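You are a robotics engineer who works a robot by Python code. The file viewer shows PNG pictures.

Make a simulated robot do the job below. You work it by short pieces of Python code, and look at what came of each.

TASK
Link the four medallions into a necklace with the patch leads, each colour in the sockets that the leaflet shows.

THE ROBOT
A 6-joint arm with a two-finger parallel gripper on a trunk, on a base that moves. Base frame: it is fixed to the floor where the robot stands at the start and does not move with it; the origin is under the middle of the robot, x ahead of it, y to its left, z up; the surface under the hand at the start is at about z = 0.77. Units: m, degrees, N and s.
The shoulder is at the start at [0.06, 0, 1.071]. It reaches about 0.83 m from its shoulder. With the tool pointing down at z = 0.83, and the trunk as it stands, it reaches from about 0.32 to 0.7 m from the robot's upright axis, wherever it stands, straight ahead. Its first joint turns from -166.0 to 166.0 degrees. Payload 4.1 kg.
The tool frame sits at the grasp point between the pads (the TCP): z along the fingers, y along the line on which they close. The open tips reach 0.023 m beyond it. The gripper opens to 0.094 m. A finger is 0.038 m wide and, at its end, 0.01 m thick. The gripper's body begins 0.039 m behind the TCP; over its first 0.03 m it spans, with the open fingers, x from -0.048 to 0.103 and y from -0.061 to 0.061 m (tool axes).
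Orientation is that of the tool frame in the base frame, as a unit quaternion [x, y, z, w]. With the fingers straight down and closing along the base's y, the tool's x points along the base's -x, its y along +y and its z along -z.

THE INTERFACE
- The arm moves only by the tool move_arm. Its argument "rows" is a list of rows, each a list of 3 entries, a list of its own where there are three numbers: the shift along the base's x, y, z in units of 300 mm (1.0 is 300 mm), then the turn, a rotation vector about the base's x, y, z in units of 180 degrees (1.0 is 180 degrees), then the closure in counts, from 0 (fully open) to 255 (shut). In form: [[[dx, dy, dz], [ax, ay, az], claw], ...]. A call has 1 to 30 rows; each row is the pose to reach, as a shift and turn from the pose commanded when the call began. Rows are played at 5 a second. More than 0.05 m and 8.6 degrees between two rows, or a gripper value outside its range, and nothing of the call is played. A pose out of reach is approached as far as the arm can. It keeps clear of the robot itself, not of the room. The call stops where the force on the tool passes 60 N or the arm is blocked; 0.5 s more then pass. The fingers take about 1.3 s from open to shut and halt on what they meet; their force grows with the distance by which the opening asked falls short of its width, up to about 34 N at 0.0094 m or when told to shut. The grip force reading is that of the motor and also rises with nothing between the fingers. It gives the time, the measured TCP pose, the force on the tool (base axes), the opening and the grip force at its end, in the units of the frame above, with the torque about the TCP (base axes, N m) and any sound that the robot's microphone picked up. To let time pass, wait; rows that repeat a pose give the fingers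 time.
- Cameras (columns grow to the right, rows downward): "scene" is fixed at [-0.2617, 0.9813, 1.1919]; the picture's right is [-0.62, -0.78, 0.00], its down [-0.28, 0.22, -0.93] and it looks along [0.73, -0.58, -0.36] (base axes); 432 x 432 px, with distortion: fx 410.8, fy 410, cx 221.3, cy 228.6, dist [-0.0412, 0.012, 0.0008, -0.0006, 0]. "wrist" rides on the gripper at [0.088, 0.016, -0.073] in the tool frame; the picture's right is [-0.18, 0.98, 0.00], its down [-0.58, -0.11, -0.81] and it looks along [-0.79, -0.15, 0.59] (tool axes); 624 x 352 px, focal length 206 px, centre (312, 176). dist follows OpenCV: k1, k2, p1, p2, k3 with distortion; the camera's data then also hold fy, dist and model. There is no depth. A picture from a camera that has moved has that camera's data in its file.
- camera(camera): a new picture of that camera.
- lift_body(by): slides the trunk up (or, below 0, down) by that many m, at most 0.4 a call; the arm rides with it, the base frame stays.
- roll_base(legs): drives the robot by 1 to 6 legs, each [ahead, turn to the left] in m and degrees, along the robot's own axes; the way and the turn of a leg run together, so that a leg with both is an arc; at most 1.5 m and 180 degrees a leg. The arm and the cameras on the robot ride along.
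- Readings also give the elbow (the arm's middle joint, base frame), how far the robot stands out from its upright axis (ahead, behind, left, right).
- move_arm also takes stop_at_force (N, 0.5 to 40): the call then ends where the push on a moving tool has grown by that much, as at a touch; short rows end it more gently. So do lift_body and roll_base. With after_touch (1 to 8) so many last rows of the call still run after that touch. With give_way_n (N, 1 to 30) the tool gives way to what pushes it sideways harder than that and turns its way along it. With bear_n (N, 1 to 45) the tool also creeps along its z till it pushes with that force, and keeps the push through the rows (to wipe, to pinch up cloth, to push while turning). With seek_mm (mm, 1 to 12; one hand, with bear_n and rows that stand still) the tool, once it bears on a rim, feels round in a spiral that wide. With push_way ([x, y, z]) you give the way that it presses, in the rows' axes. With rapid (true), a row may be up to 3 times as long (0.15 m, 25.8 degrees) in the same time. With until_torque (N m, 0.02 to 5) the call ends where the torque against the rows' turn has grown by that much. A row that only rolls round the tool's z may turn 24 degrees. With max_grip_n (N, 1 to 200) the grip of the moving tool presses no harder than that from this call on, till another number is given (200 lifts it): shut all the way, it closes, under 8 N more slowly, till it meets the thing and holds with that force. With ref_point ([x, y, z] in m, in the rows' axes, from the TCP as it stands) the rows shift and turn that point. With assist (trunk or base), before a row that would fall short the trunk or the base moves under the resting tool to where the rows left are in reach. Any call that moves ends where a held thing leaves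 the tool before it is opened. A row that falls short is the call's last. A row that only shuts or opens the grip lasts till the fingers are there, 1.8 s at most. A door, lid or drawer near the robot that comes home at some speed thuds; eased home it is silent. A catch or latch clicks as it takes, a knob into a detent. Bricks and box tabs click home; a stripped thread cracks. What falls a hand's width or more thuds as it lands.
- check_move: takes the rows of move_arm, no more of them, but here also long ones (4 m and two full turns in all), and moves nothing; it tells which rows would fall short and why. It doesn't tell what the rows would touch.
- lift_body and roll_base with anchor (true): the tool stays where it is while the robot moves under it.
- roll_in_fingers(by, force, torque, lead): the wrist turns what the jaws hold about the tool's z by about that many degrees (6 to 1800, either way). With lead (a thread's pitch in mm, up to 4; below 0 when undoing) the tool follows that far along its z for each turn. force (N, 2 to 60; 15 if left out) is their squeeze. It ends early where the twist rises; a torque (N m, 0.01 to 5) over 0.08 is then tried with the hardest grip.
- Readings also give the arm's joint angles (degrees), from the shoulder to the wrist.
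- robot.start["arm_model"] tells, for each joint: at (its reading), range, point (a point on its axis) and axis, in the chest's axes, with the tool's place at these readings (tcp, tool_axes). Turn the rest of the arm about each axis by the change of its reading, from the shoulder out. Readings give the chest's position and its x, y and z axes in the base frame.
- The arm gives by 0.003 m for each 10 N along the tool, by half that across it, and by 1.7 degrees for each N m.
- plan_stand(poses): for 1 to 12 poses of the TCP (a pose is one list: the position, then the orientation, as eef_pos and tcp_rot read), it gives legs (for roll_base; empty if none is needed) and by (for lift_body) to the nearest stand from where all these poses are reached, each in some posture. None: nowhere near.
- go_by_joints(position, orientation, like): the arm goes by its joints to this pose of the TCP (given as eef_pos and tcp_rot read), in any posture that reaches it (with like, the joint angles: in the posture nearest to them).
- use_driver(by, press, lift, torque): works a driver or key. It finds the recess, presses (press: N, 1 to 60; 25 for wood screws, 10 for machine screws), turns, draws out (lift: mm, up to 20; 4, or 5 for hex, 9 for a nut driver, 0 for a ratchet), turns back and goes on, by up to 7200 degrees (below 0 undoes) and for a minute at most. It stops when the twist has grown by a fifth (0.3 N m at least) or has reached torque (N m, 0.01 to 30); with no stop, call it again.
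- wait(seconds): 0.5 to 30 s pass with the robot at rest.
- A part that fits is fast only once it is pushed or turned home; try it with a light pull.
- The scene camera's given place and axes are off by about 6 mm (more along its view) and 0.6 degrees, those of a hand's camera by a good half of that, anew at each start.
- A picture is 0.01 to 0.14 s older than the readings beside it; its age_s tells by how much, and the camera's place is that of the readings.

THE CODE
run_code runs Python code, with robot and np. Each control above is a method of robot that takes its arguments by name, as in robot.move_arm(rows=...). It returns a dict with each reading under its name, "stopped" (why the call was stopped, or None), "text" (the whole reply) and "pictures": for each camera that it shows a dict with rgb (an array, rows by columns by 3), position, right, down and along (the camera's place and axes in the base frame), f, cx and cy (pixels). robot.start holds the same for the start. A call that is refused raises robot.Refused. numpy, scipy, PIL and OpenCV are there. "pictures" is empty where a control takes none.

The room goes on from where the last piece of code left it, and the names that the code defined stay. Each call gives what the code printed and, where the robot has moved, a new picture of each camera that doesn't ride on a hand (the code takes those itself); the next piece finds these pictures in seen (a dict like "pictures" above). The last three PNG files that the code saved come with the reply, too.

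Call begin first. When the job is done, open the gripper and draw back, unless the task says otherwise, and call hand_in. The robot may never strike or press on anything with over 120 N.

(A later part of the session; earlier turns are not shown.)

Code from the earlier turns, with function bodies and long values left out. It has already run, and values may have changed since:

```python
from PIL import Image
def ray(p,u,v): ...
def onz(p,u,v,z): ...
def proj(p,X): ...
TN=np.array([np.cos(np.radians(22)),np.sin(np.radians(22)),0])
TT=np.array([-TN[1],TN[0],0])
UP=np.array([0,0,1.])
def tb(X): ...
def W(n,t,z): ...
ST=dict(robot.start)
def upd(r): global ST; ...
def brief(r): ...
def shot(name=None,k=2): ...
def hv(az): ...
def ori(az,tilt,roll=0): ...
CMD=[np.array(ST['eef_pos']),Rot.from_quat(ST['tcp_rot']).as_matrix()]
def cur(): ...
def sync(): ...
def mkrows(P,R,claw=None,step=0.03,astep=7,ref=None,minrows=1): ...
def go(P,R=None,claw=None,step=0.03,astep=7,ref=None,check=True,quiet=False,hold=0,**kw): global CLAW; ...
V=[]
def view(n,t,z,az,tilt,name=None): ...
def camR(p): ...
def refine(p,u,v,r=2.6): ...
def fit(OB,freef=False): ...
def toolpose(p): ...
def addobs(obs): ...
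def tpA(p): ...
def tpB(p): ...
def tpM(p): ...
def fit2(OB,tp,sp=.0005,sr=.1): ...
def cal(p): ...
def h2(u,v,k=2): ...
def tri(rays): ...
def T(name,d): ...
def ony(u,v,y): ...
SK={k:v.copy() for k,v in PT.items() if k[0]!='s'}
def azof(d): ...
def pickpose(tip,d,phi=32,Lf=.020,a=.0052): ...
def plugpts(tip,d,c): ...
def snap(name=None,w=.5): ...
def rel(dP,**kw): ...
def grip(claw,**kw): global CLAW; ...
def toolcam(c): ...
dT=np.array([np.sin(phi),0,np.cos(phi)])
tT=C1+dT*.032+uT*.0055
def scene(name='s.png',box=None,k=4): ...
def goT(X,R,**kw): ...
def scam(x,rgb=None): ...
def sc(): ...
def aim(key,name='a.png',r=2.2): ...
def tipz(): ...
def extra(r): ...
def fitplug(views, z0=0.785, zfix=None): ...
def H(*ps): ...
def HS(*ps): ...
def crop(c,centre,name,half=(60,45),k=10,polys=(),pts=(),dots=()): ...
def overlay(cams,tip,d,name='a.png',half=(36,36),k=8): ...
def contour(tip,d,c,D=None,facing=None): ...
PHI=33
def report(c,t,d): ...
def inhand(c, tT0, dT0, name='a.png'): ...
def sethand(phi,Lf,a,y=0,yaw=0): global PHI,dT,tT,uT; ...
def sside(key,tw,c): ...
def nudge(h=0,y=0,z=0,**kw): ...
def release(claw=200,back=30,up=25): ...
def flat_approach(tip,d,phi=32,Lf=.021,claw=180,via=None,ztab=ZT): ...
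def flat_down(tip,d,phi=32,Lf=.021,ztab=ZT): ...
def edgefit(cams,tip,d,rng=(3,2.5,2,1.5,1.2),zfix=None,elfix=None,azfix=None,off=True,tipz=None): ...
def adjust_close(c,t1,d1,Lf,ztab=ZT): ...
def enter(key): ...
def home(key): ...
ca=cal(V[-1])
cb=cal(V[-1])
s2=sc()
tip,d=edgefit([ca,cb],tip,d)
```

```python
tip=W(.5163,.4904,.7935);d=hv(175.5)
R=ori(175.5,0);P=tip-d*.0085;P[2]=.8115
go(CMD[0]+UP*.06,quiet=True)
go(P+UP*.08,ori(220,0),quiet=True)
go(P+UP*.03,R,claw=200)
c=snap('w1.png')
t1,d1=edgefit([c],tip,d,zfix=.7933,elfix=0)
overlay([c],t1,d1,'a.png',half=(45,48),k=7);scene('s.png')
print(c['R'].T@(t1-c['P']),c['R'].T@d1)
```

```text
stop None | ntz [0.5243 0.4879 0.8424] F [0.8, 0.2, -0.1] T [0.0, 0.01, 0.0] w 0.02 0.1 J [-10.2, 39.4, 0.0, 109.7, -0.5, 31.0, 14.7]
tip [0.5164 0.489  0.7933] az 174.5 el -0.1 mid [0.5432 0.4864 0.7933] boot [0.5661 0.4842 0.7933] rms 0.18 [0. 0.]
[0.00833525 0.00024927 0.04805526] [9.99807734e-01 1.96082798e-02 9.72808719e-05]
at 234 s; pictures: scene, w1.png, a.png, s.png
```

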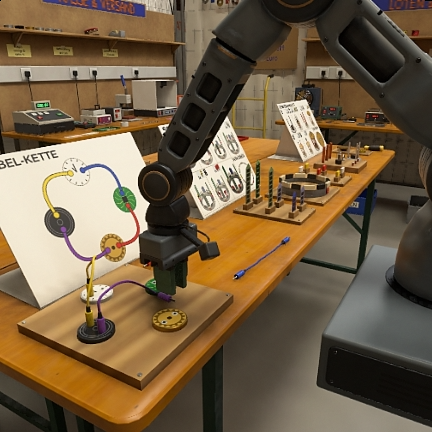

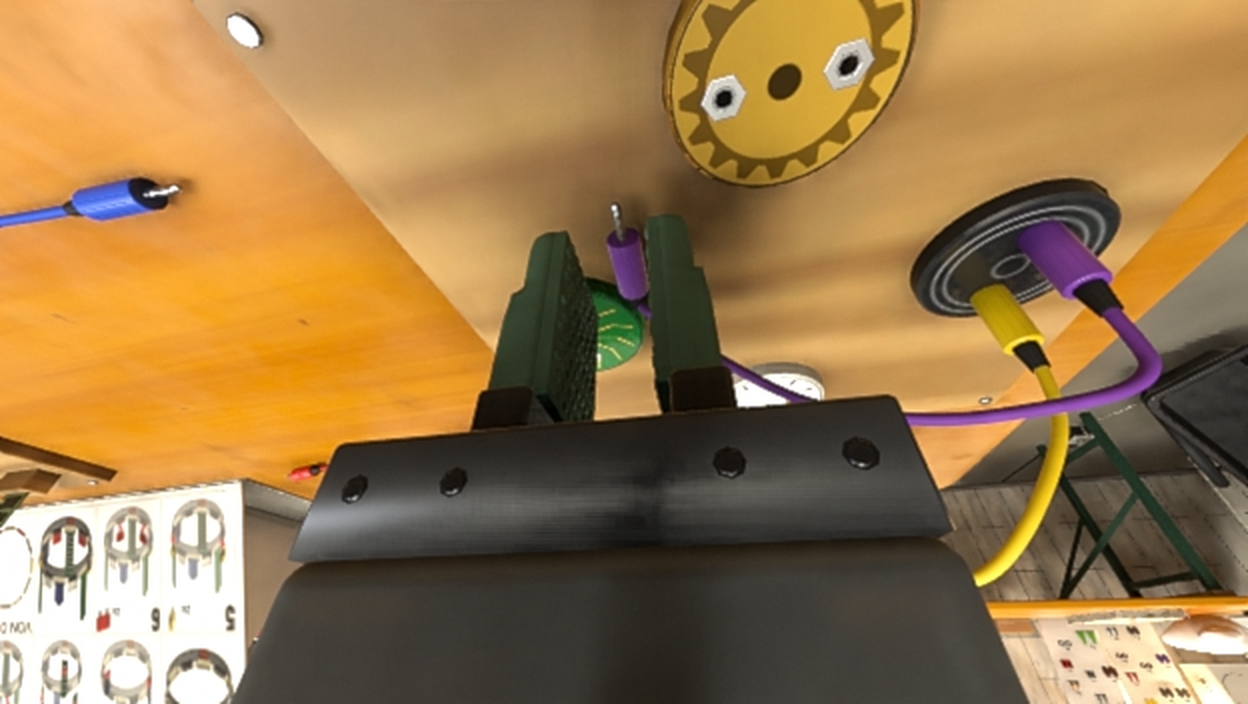

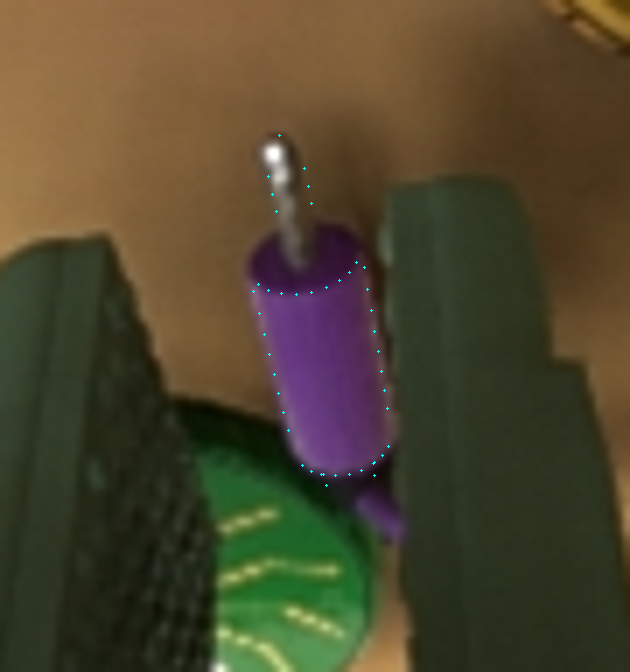

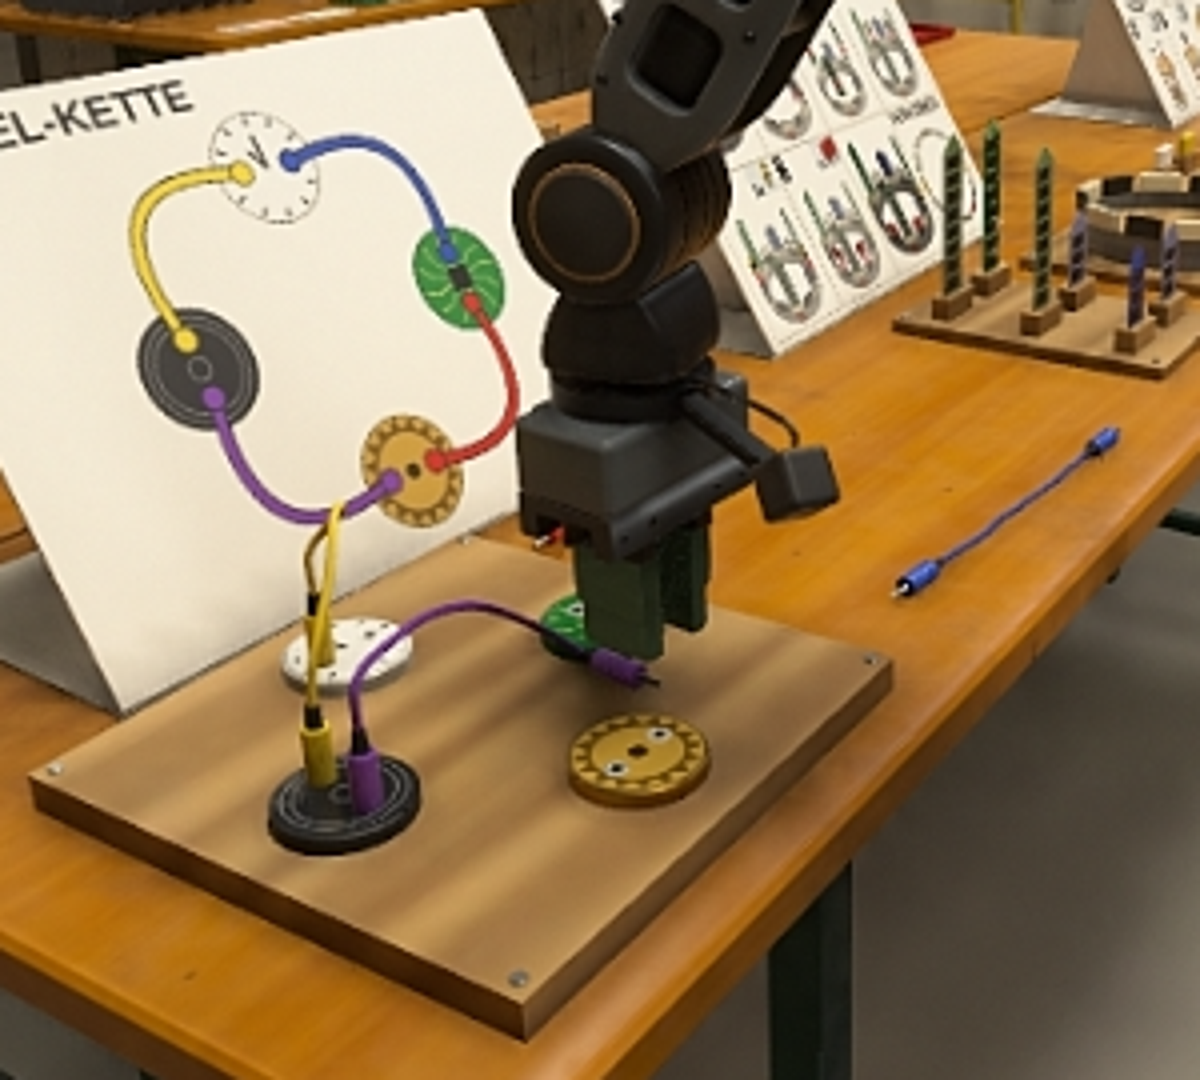

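```python
rel(-UP*.02,step=.005,stop_at_force=3)
r_=rel(-UP*.016,step=.001,stop_at_force=2.5)
c=snap();zb=(c['P']+c['R']@np.array([0,0,.023]))[2];print('board z',zb)
assert zb<.7895
rel(UP*.0008,hold=1);grip(255)
z0=CMD[0][2]
rel(UP*.005,step=.002)
boot=np.array([-.0415,0,.018])
def goB(X,R,**kw): return go(X-R@boot,R,ref=boot,**kw)
B0=CMD[0]+CMD[1]@boot
goB(W(.535,.484,B0[2]),ori(200,0),step=.006,astep=4)
goB(W(.520,.482,B0[2]),ori(262,0),step=.006,astep=5)
r_=rel(-UP*.007,step=.001,stop_at_force=2.5)
rel(UP*.0005,hold=1)
grip(185)
rel(UP*.04,step=.006)
c=snap('w1.png');scene('s.png')
```

```text
stop None | ntz [0.5254 0.4887 0.8198] F [0.3, 0.2, 0.4] T [0.01, -0.02, 0.0] w 0.02 0.1 J [-10.0, 42.4, 0.0, 109.1, -0.5, 28.6, 14.7]
stop stopped in row 12: the force on the tool changed by as much as was asked; the commanded pose now lies on the row's line, as far along as the tool got | ntz [0.5256 0.4908 0.8119] F [0.4, 0.0, 0.2] T [-0.04, -0.01, 0.02] w 0.02 0.0 J [-10.2, 44.0, 0.0, 108.6, -0.5, 27.5, 14.8]
board z 0.78897231523382
stop None | ntz [0.5256 0.4901 0.8122] F [0.1, 0.3, -0.9] T [0.02, 0.02, 0.02] w 0.02 0.1 J [-10.2, 43.8, 0.0, 108.7, -0.6, 27.6, 14.9]
stop None | ntz [0.5255 0.4901 0.8121] F [-0.2, -0.3, 0.7] T [-0.05, -0.04, -0.01] w 0.0106 34.4 J [-10.2, 43.8, 0.0, 108.7, -0.6, 27.6, 14.9]
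stop None | ntz [0.5254 0.489  0.816 ] F [-0.2, -0.8, -0.5] T [-0.04, 0.0, -0.02] w 0.0106 33.9 J [-10.2, 43.2, 0.0, 108.8, -0.6, 28.1, 14.8]
stop None | ntz [0.4964 0.4677 0.8177] F [-0.5, 0.5, 0.1] T [0.0, 0.0, 0.01] w 0.0106 34.0 J [-7.7, 39.9, 0.0, 116.0, 0.3, 24.1, -13.0]
stop None | ntz [0.5129 0.4392 0.8178] F [1.3, 0.0, 0.0] T [0.01, -0.02, -0.01] w 0.0106 33.8 J [-3.4, 41.3, 0.0, 112.9, 0.0, 26.3, -78.6]
stop stopped in row 8: the force on the tool changed by as much as was asked; the commanded pose now lies on the row's line, as far along as the tool got | ntz [0.5136 0.4389 0.8119] F [-0.6, -0.4, 0.2] T [-0.01, -0.04, 0.0] w 0.0106 34.0 J [-3.4, 42.2, 0.0, 112.4, 0.1, 25.7, -79.1]
stop None | ntz [0.5136 0.4389 0.8119] F [-0.5, 0.2, 0.4] T [0.02, -0.03, 0.0] w 0.0106 33.9 J [-3.4, 42.2, 0.0, 112.4, 0.1, 25.7, -79.1]
stop None | ntz [0.5135 0.439  0.8118] F [0.3, 1.2, -0.7] T [0.0, -0.02, 0.0] w 0.0254 0.0 J [-3.4, 42.2, 0.0, 112.4, 0.0, 25.7, -79.1]
stop None | ntz [0.5136 0.4372 0.8527] F [-0.5, -0.6, 0.1] T [-0.01, 0.03, -0.02] w 0.0254 0.0 J [-3.2, 36.0, 0.0, 113.8, 0.0, 30.6, -79.2]
at 253 s; pictures: scene, w1.png, s.png
```

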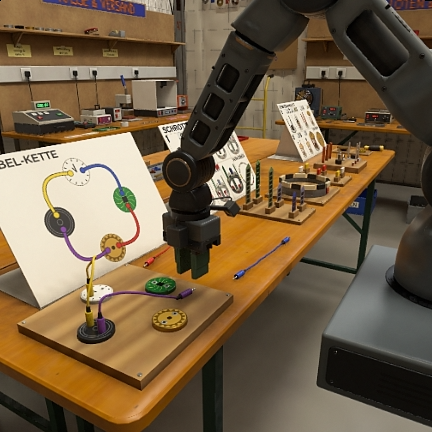

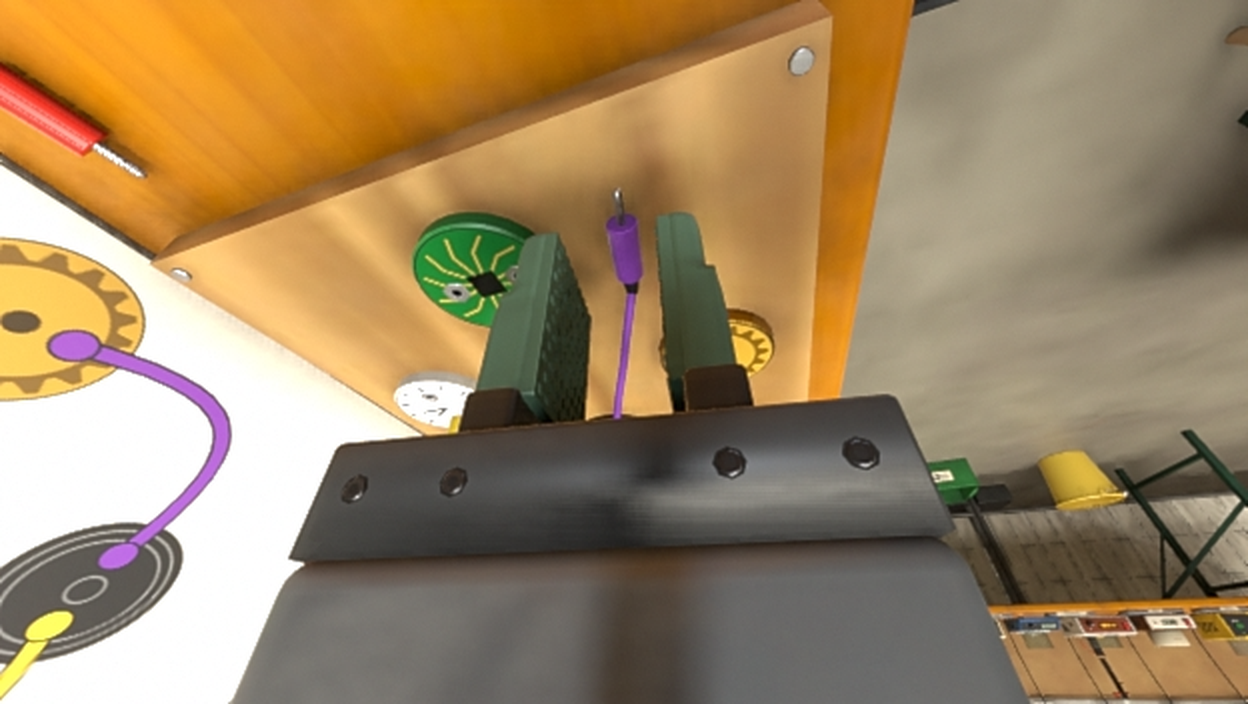

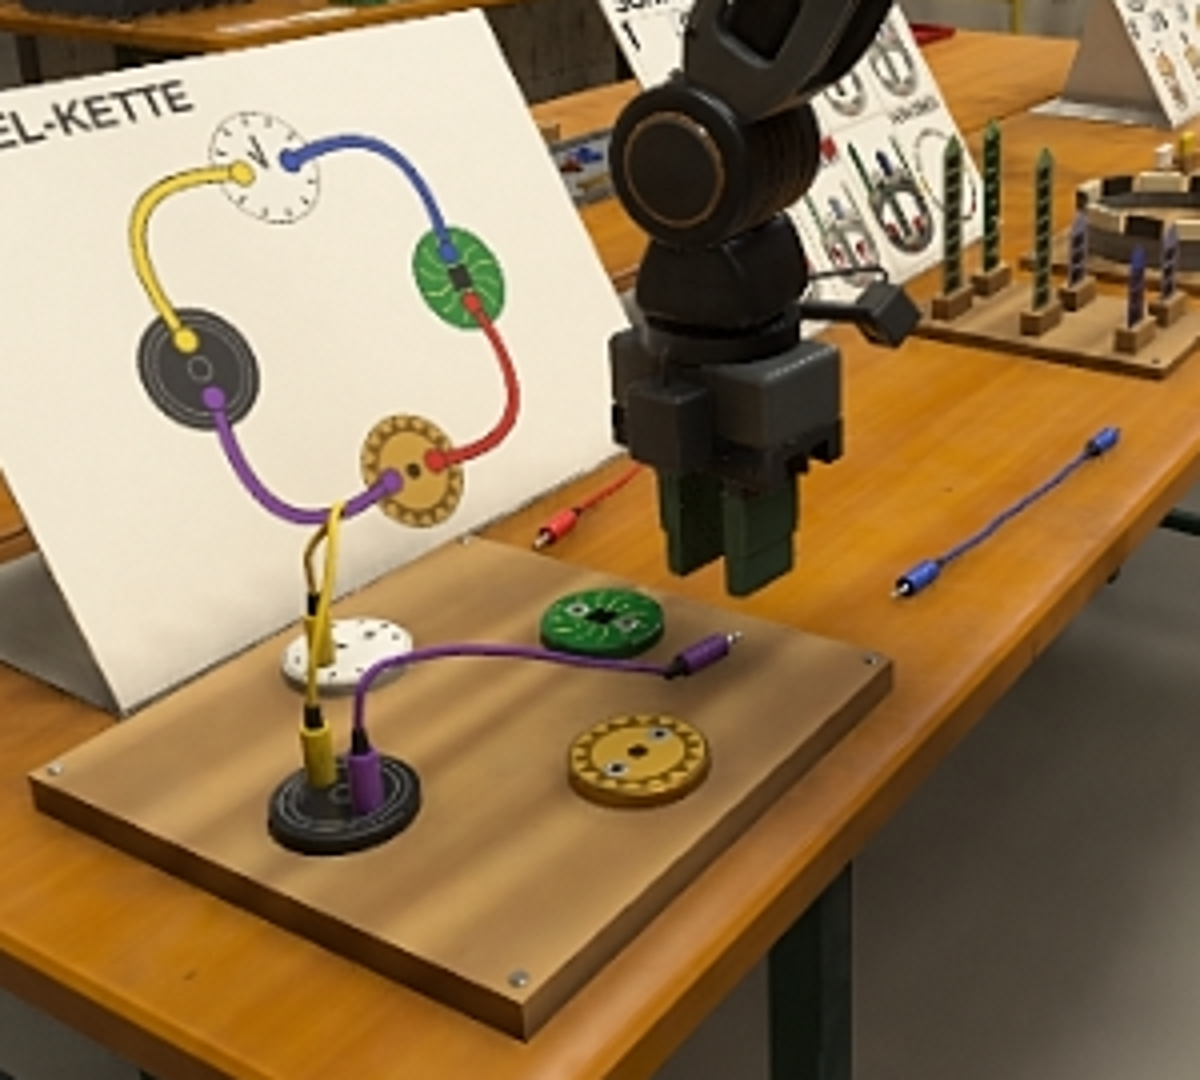

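```python
ZB=.7885
s2=sc()
tip,d=fitplug([(c,H((617,188),(622,222),(629,275),(632,291)),1),(s2,HS((741,636),None,None,(672,671)),1)],z0=.794,zfix=ZB+.00575)
tip,d=edgefit([c],tip,d,zfix=ZB+.00575,elfix=0)
overlay([c,s2],tip,d,'a.png')
rel(UP*.03,quiet=True)
tip,d=flat_approach(tip,d,36,.0195,ztab=ZB)
scene('s.png')
```

```text
tip [0.5121 0.4311 0.794 ] az 258.5 el -0.4 mid [0.5174 0.4576 0.7942] boot [0.522  0.4801 0.7944] rms 0.5
tip [0.5125 0.4307 0.7942] az 259.1 el -0.0 mid [0.5176 0.4572 0.7942] boot [0.5219 0.4798 0.7942] rms 0.21 [ 0. -0.]
stop None | ntz [0.5186 0.4711 0.8412] F [-0.5, -0.2, 0.7] T [0.03, -0.01, 0.02] w 0.0275 0.1 J [-24.1, 56.1, 0.0, 92.8, -44.0, 74.5, -25.7]
tip [0.5123 0.4312 0.7942] az 259.4 el -0.1 mid [0.5173 0.4578 0.7942] boot [0.5215 0.4804 0.7943] rms 0.14 [0. 0.]
at 257 s; pictures: scene, a.png, b.png, s.png
```

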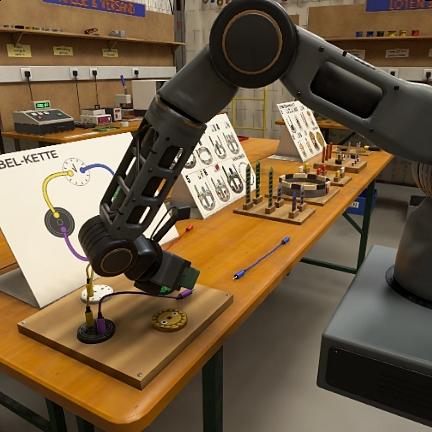

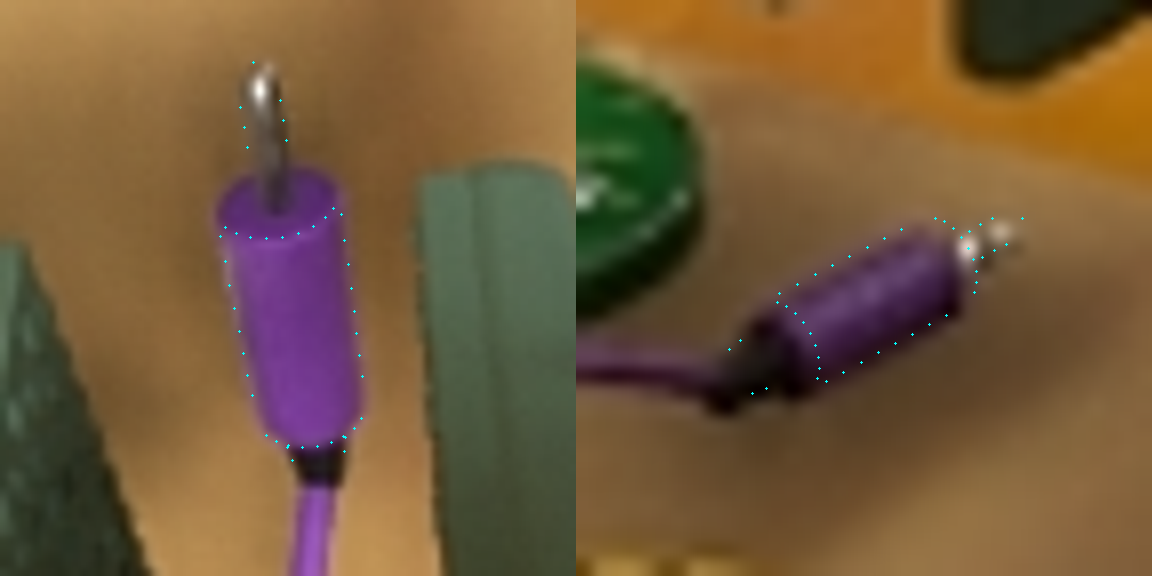

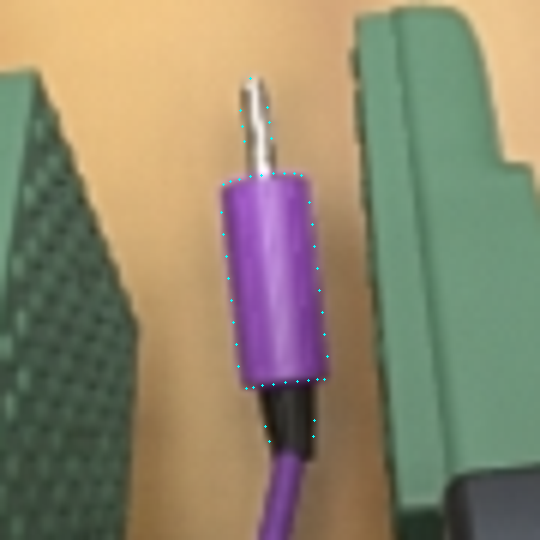

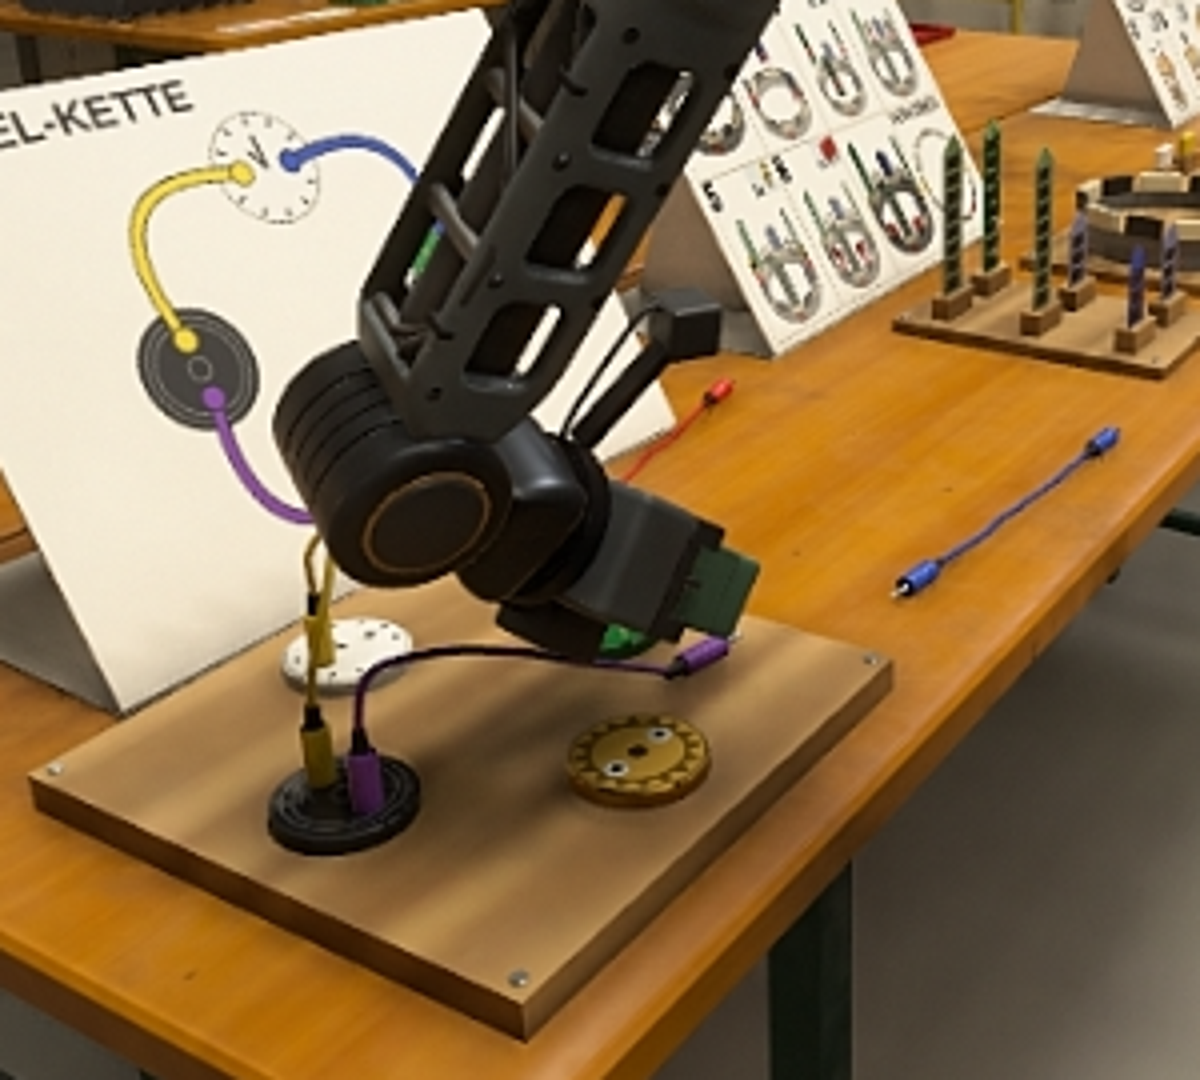

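```python
c,t1,d1,tt,dd=flat_down(tip,d,36,.0195,ZB)
s2=sc();scene('s.png');overlay([c,s2],t1,d1,'a.png',half=(44,44),k=8)
```

```text
stop stopped in row 12: the force on the tool changed by as much as was asked; the commanded pose now lies on the row's line, as far along as the tool got | ntz [0.5207 0.4724 0.8177] F [0.2, 0.1, 1.3] T [0.04, 0.01, -0.01] w 0.0275 0.1 J [-24.2, 59.9, 0.0, 90.6, -44.2, 73.3, -24.6]
C1 z 0.7886 [-0.03, 0.1, 0.54]
tip [0.5124 0.4323 0.7943] az 259.0 el -0.1 mid [0.5175 0.4588 0.7944] boot [0.5219 0.4814 0.7944] rms 0.17 [0. 0.]
tip in tool [ 5.6 -1.  47.2] phi 35.9 yaw 0.3 Lf 20.1 a 5.7 ygrip -1.2
at 262 s; pictures: scene, w1.png, s.png, a.png
```

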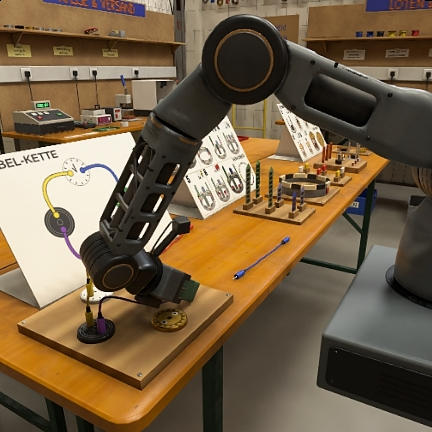

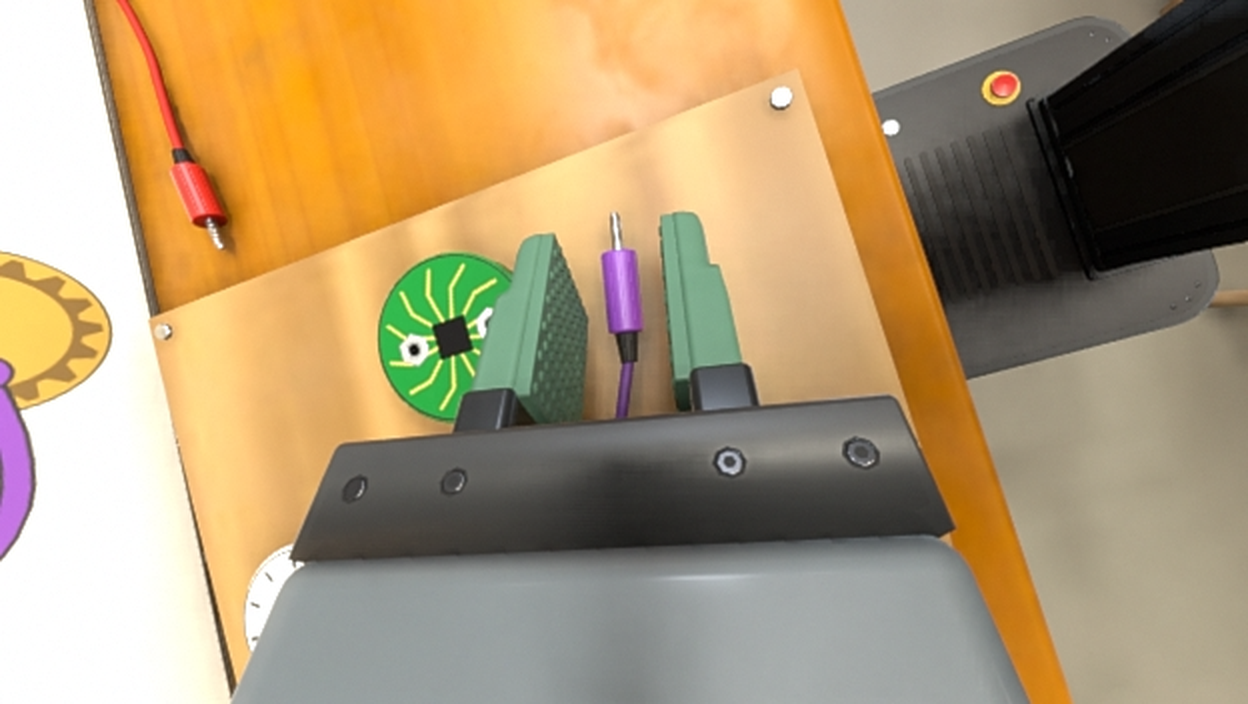

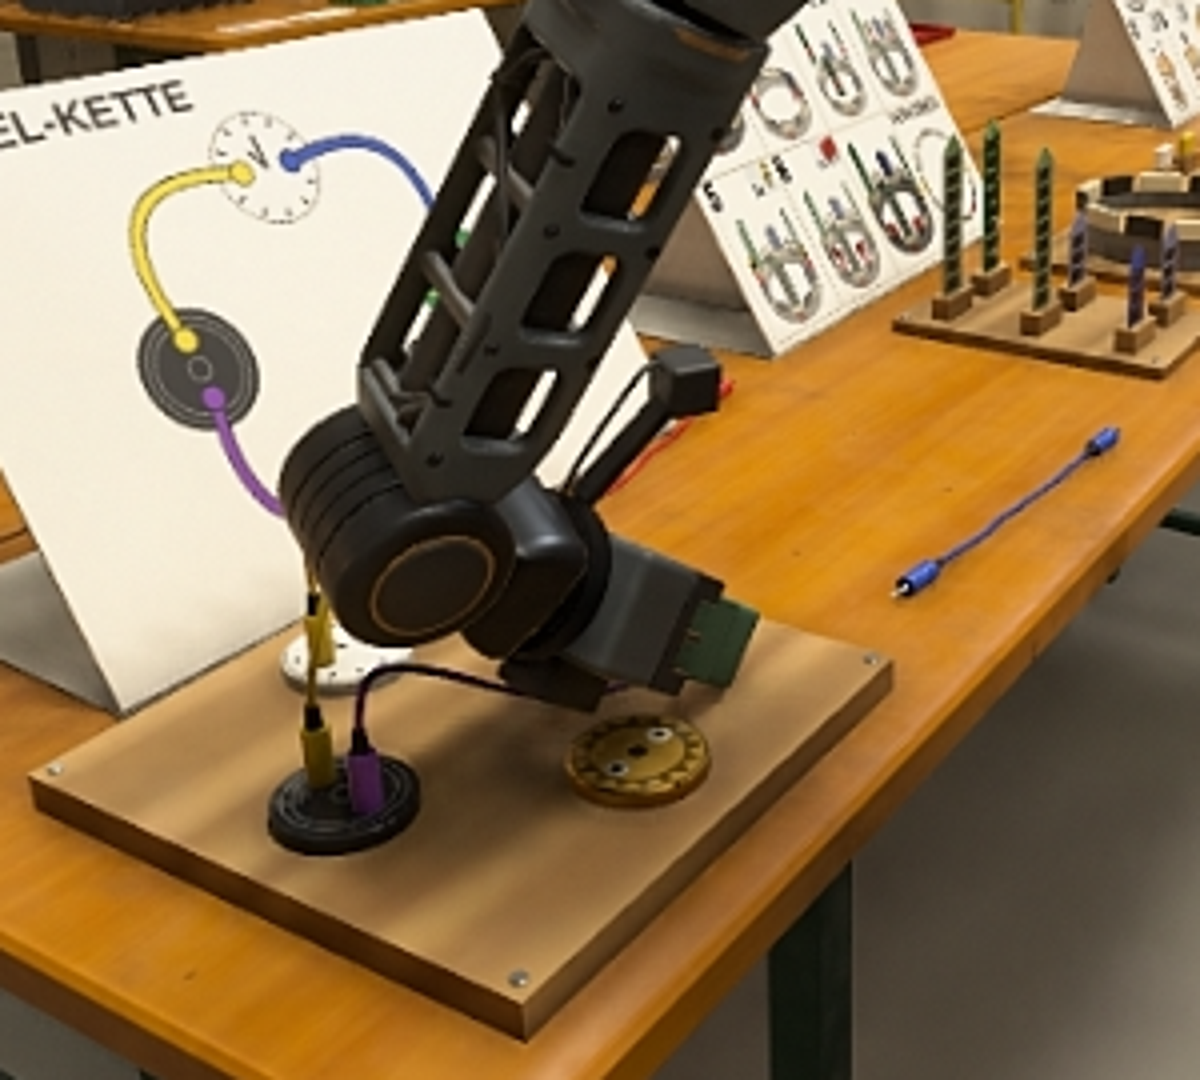

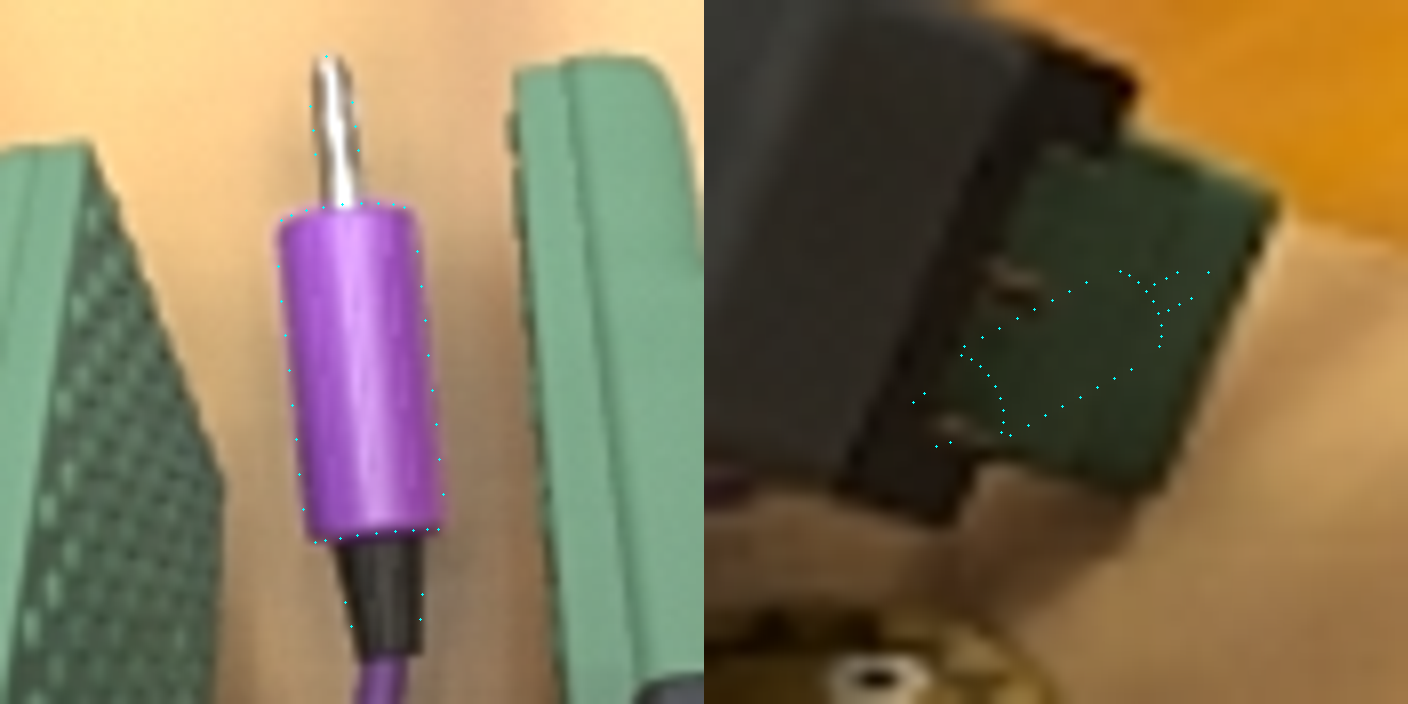

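```python
adjust_close(c,t1,d1,.0198,ZB)
rel(UP*.025+TT*.012,step=.004)
c=snap();inhand(c,tT,dT)
goT(W(.505,.48,.835),ori(245,20),step=.008,astep=4)
goT(W(.49,.52,.835),ori(190,8),step=.008,astep=4)
scene('s1.png')
```

```text
stop None | ntz [0.5226 0.4723 0.8169] F [-0.4, 0.1, 0.6] T [0.04, 0.02, -0.01] w 0.0275 0.0 J [-24.0, 60.0, 0.0, 90.3, -44.3, 73.4, -24.8]
C1 z 0.7877 [-0.01, -0.27, 0.13]
tip [0.5105 0.4328 0.7943] az 257.2 el -0.2 mid [0.5165 0.4592 0.7944] boot [0.5216 0.4816 0.7944] rms 0.18 [ 0. -0.]
tip in tool [ 6.1  4.5 46.2] phi 35.9 yaw 2.0 Lf 19.7 a 6.7 ygrip 3.2
stop None | ntz [0.5227 0.4721 0.8168] F [-0.1, 0.7, -0.5] T [0.04, 0.0, -0.02] w 0.0105 34.0 J [-24.0, 60.0, 0.0, 90.2, -44.3, 73.4, -24.8]
stop None | ntz [0.5215 0.482  0.8419] F [0.8, -0.5, -0.4] T [-0.01, 0.02, 0.0] w 0.0105 33.9 J [-25.2, 56.8, 0.0, 91.0, -43.0, 75.6, -26.1]
stop None | ntz [0.5138 0.4973 0.8736] F [0.2, -0.7, -0.5] T [0.0, -0.02, 0.0] w 0.0105 34.1 J [-17.6, 39.7, 0.0, 103.5, -18.7, 52.0, -34.0]
stop None | ntz [0.5029 0.5197 0.8775] F [-0.4, -0.1, -1.2] T [0.01, -0.02, -0.01] w 0.0105 34.2 J [-14.6, 35.5, 0.0, 108.5, 1.0, 44.0, 3.5]
at 273 s; pictures: scene, a.png, s1.png
```

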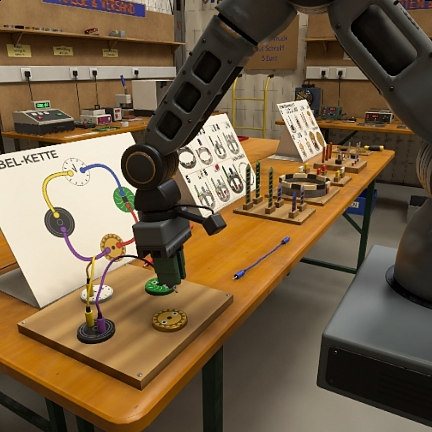

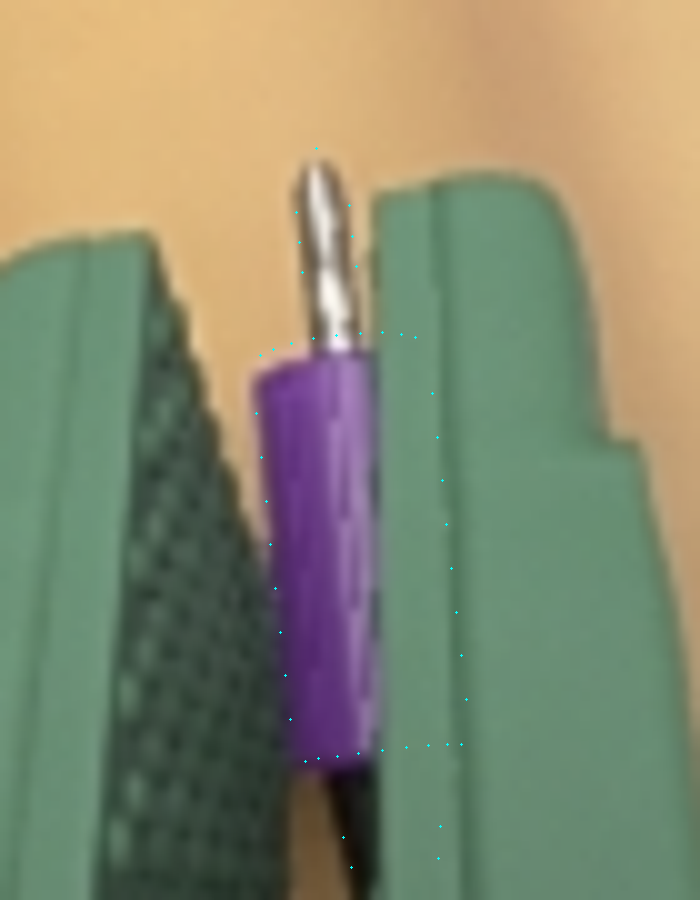

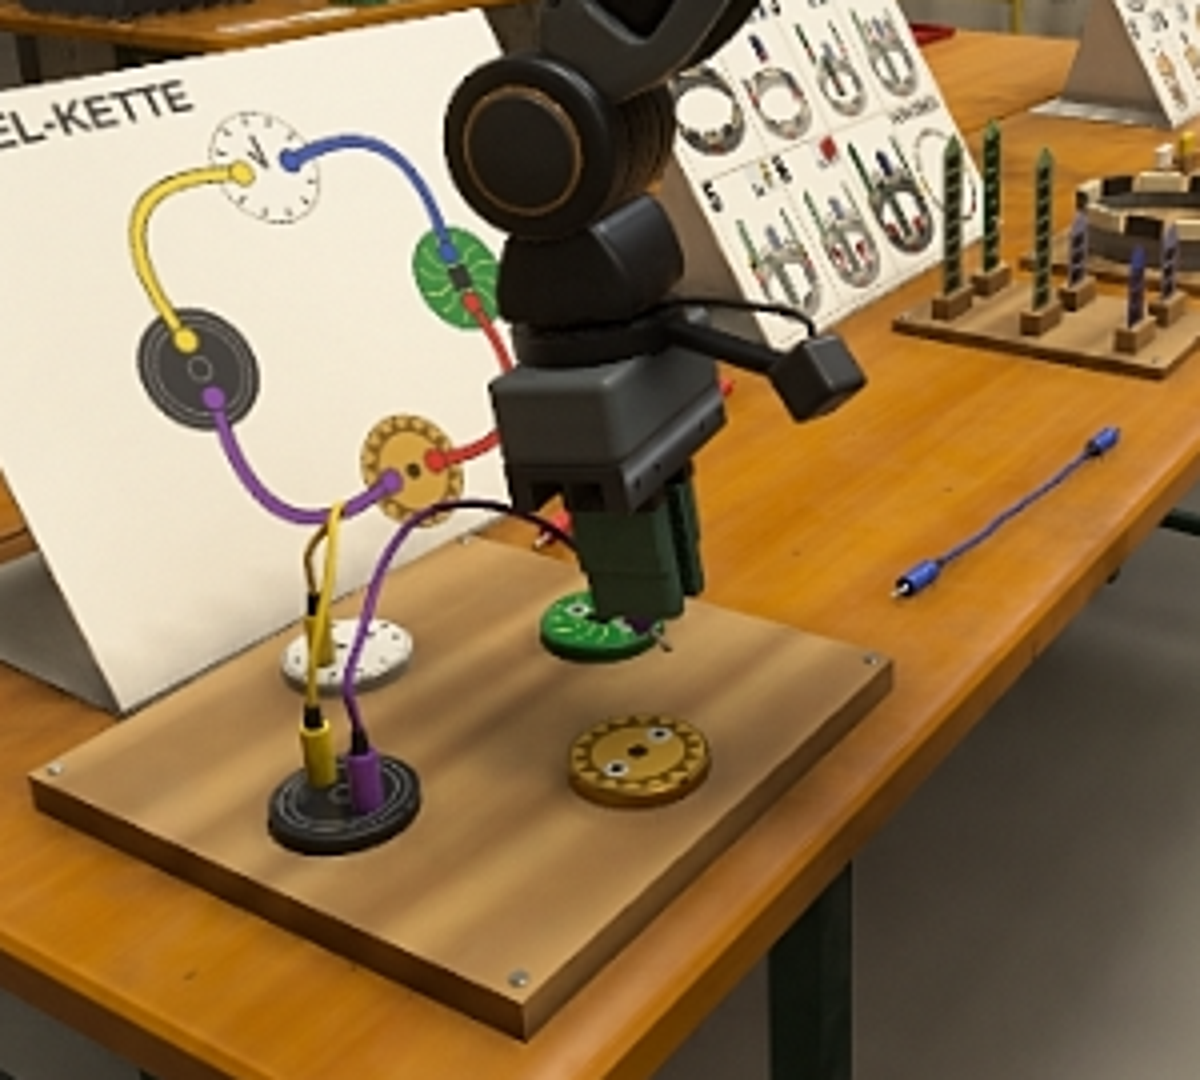

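```python
sethand(35.9,.0185,.0058,.0003)
def sidecheck(name='s.png'):
    c=snap();s2=sc();tw=c['P']+c['R']@tT
    y=np.sign((s2['position']-c['P'])@c['R'][:,1]);w=ST['width']/2
    fing=np.array([c['P']+c['R']@np.array([x,y*w,z]) for x,z in((-.019,-.02),(-.019,.023),(.019,.023),(.019,-.02))])
    fing2=fing+c['R'][:,1]*y*.010
    crop(s2,proj(s2,tw-c['R']@dT*.025)[0],name,half=(25,25),k=20,polys=[plugpts(tw,c['R']@dT,s2),fing2]);return c
goT(W(.49,.54,.85),ori(215,-5),step=.008,astep=4)
c=sidecheck();inhand(c,tT,dT)
```

```text
stop None | ntz [0.4904 0.5385 0.894 ] F [0.4, 0.3, -0.3] T [0.03, -0.02, 0.03] w 0.0105 33.4 J [-17.2, 27.4, 0.0, 119.1, 2.8, 28.7, -20.8]
at 275 s; pictures: scene, s.png, a.png
```

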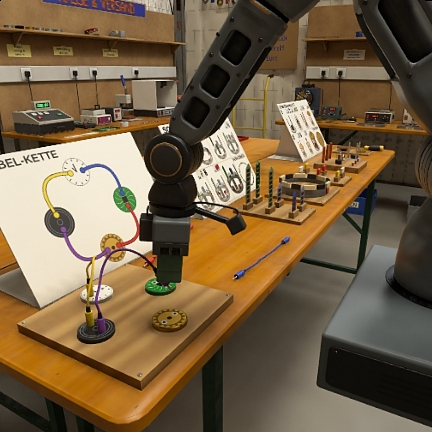

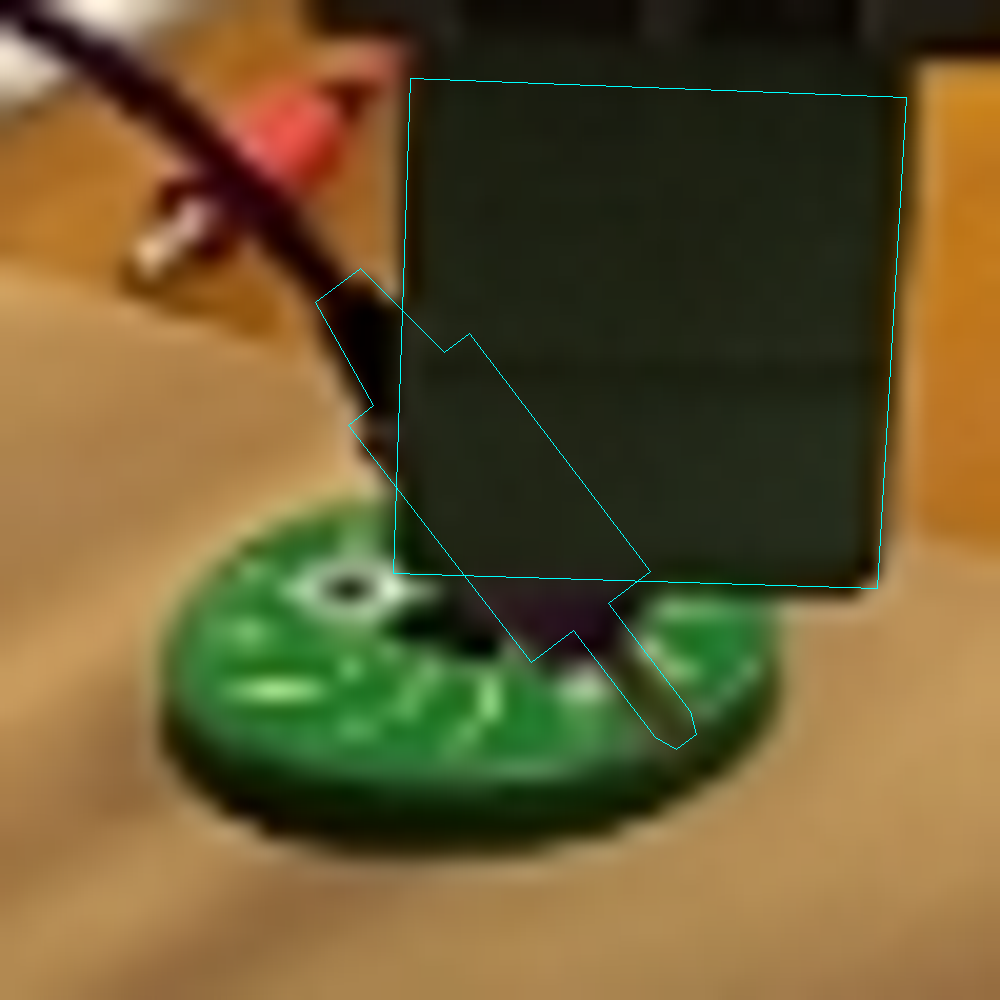

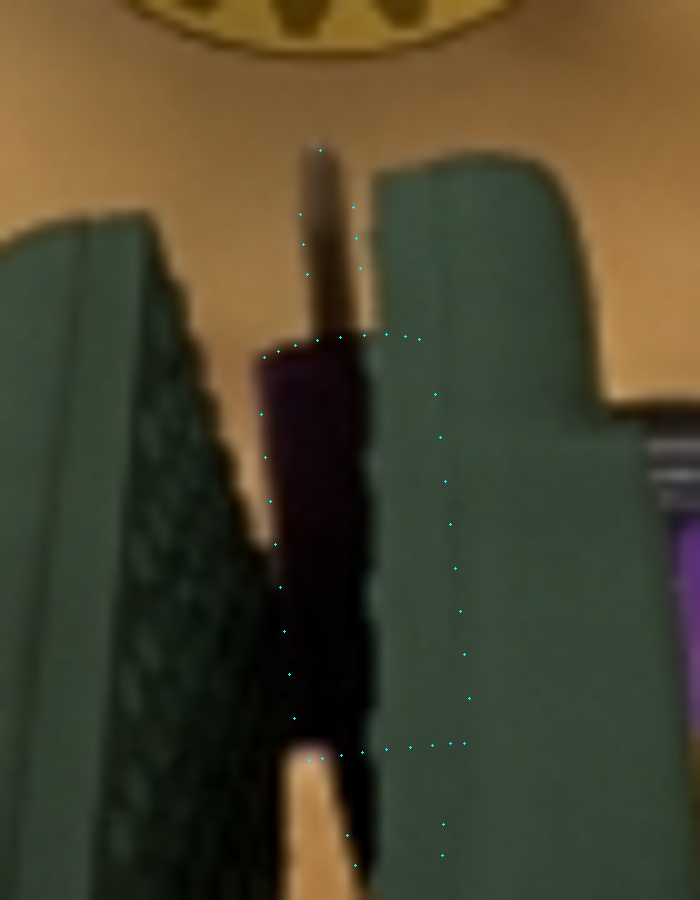

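```python
sethand(35.9,.0187,.0058,.0001)
goT(W(.48,.54,.84),ori(150,0),step=.01,astep=5,quiet=True)
Rins=ori(110,-PHI)
goT(W(.485,.55,.83),ori(115,-25),step=.01,astep=4,quiet=True)
goT(SK['OL']+UP*.018,Rins,step=.005,astep=4)
goT(SK['OL']+UP*.006,Rins,step=.003)
c,X,tw=aim('OL','b.png');scene('s.png');Image.fromarray(c['rgb']).resize((1248,704),Image.LANCZOS).save('w1.png')
```

```text
stop None | ntz [0.4854 0.5767 0.8517] F [-0.5, -0.2, 0.8] T [0.0, 0.02, 0.04] w 0.0105 33.9 J [-36.8, 43.2, 0.0, 108.2, -46.6, 50.9, 143.4]
stop None | ntz [0.4857 0.5754 0.8393] F [-0.1, -0.3, -0.3] T [0.03, 0.02, -0.02] w 0.0105 33.8 J [-36.7, 45.0, 0.0, 107.9, -47.4, 49.8, 144.7]
hole px pred [309.3  99.7] seen [309.3  99.9] | seen-model: h -0.4 y -0.0 | tip-model: h -0.6 y -1.3 z 4.7 axis [-0.002 -0.001 -1.   ]
at 284 s; pictures: scene, b.png, s.png, w1.png
```

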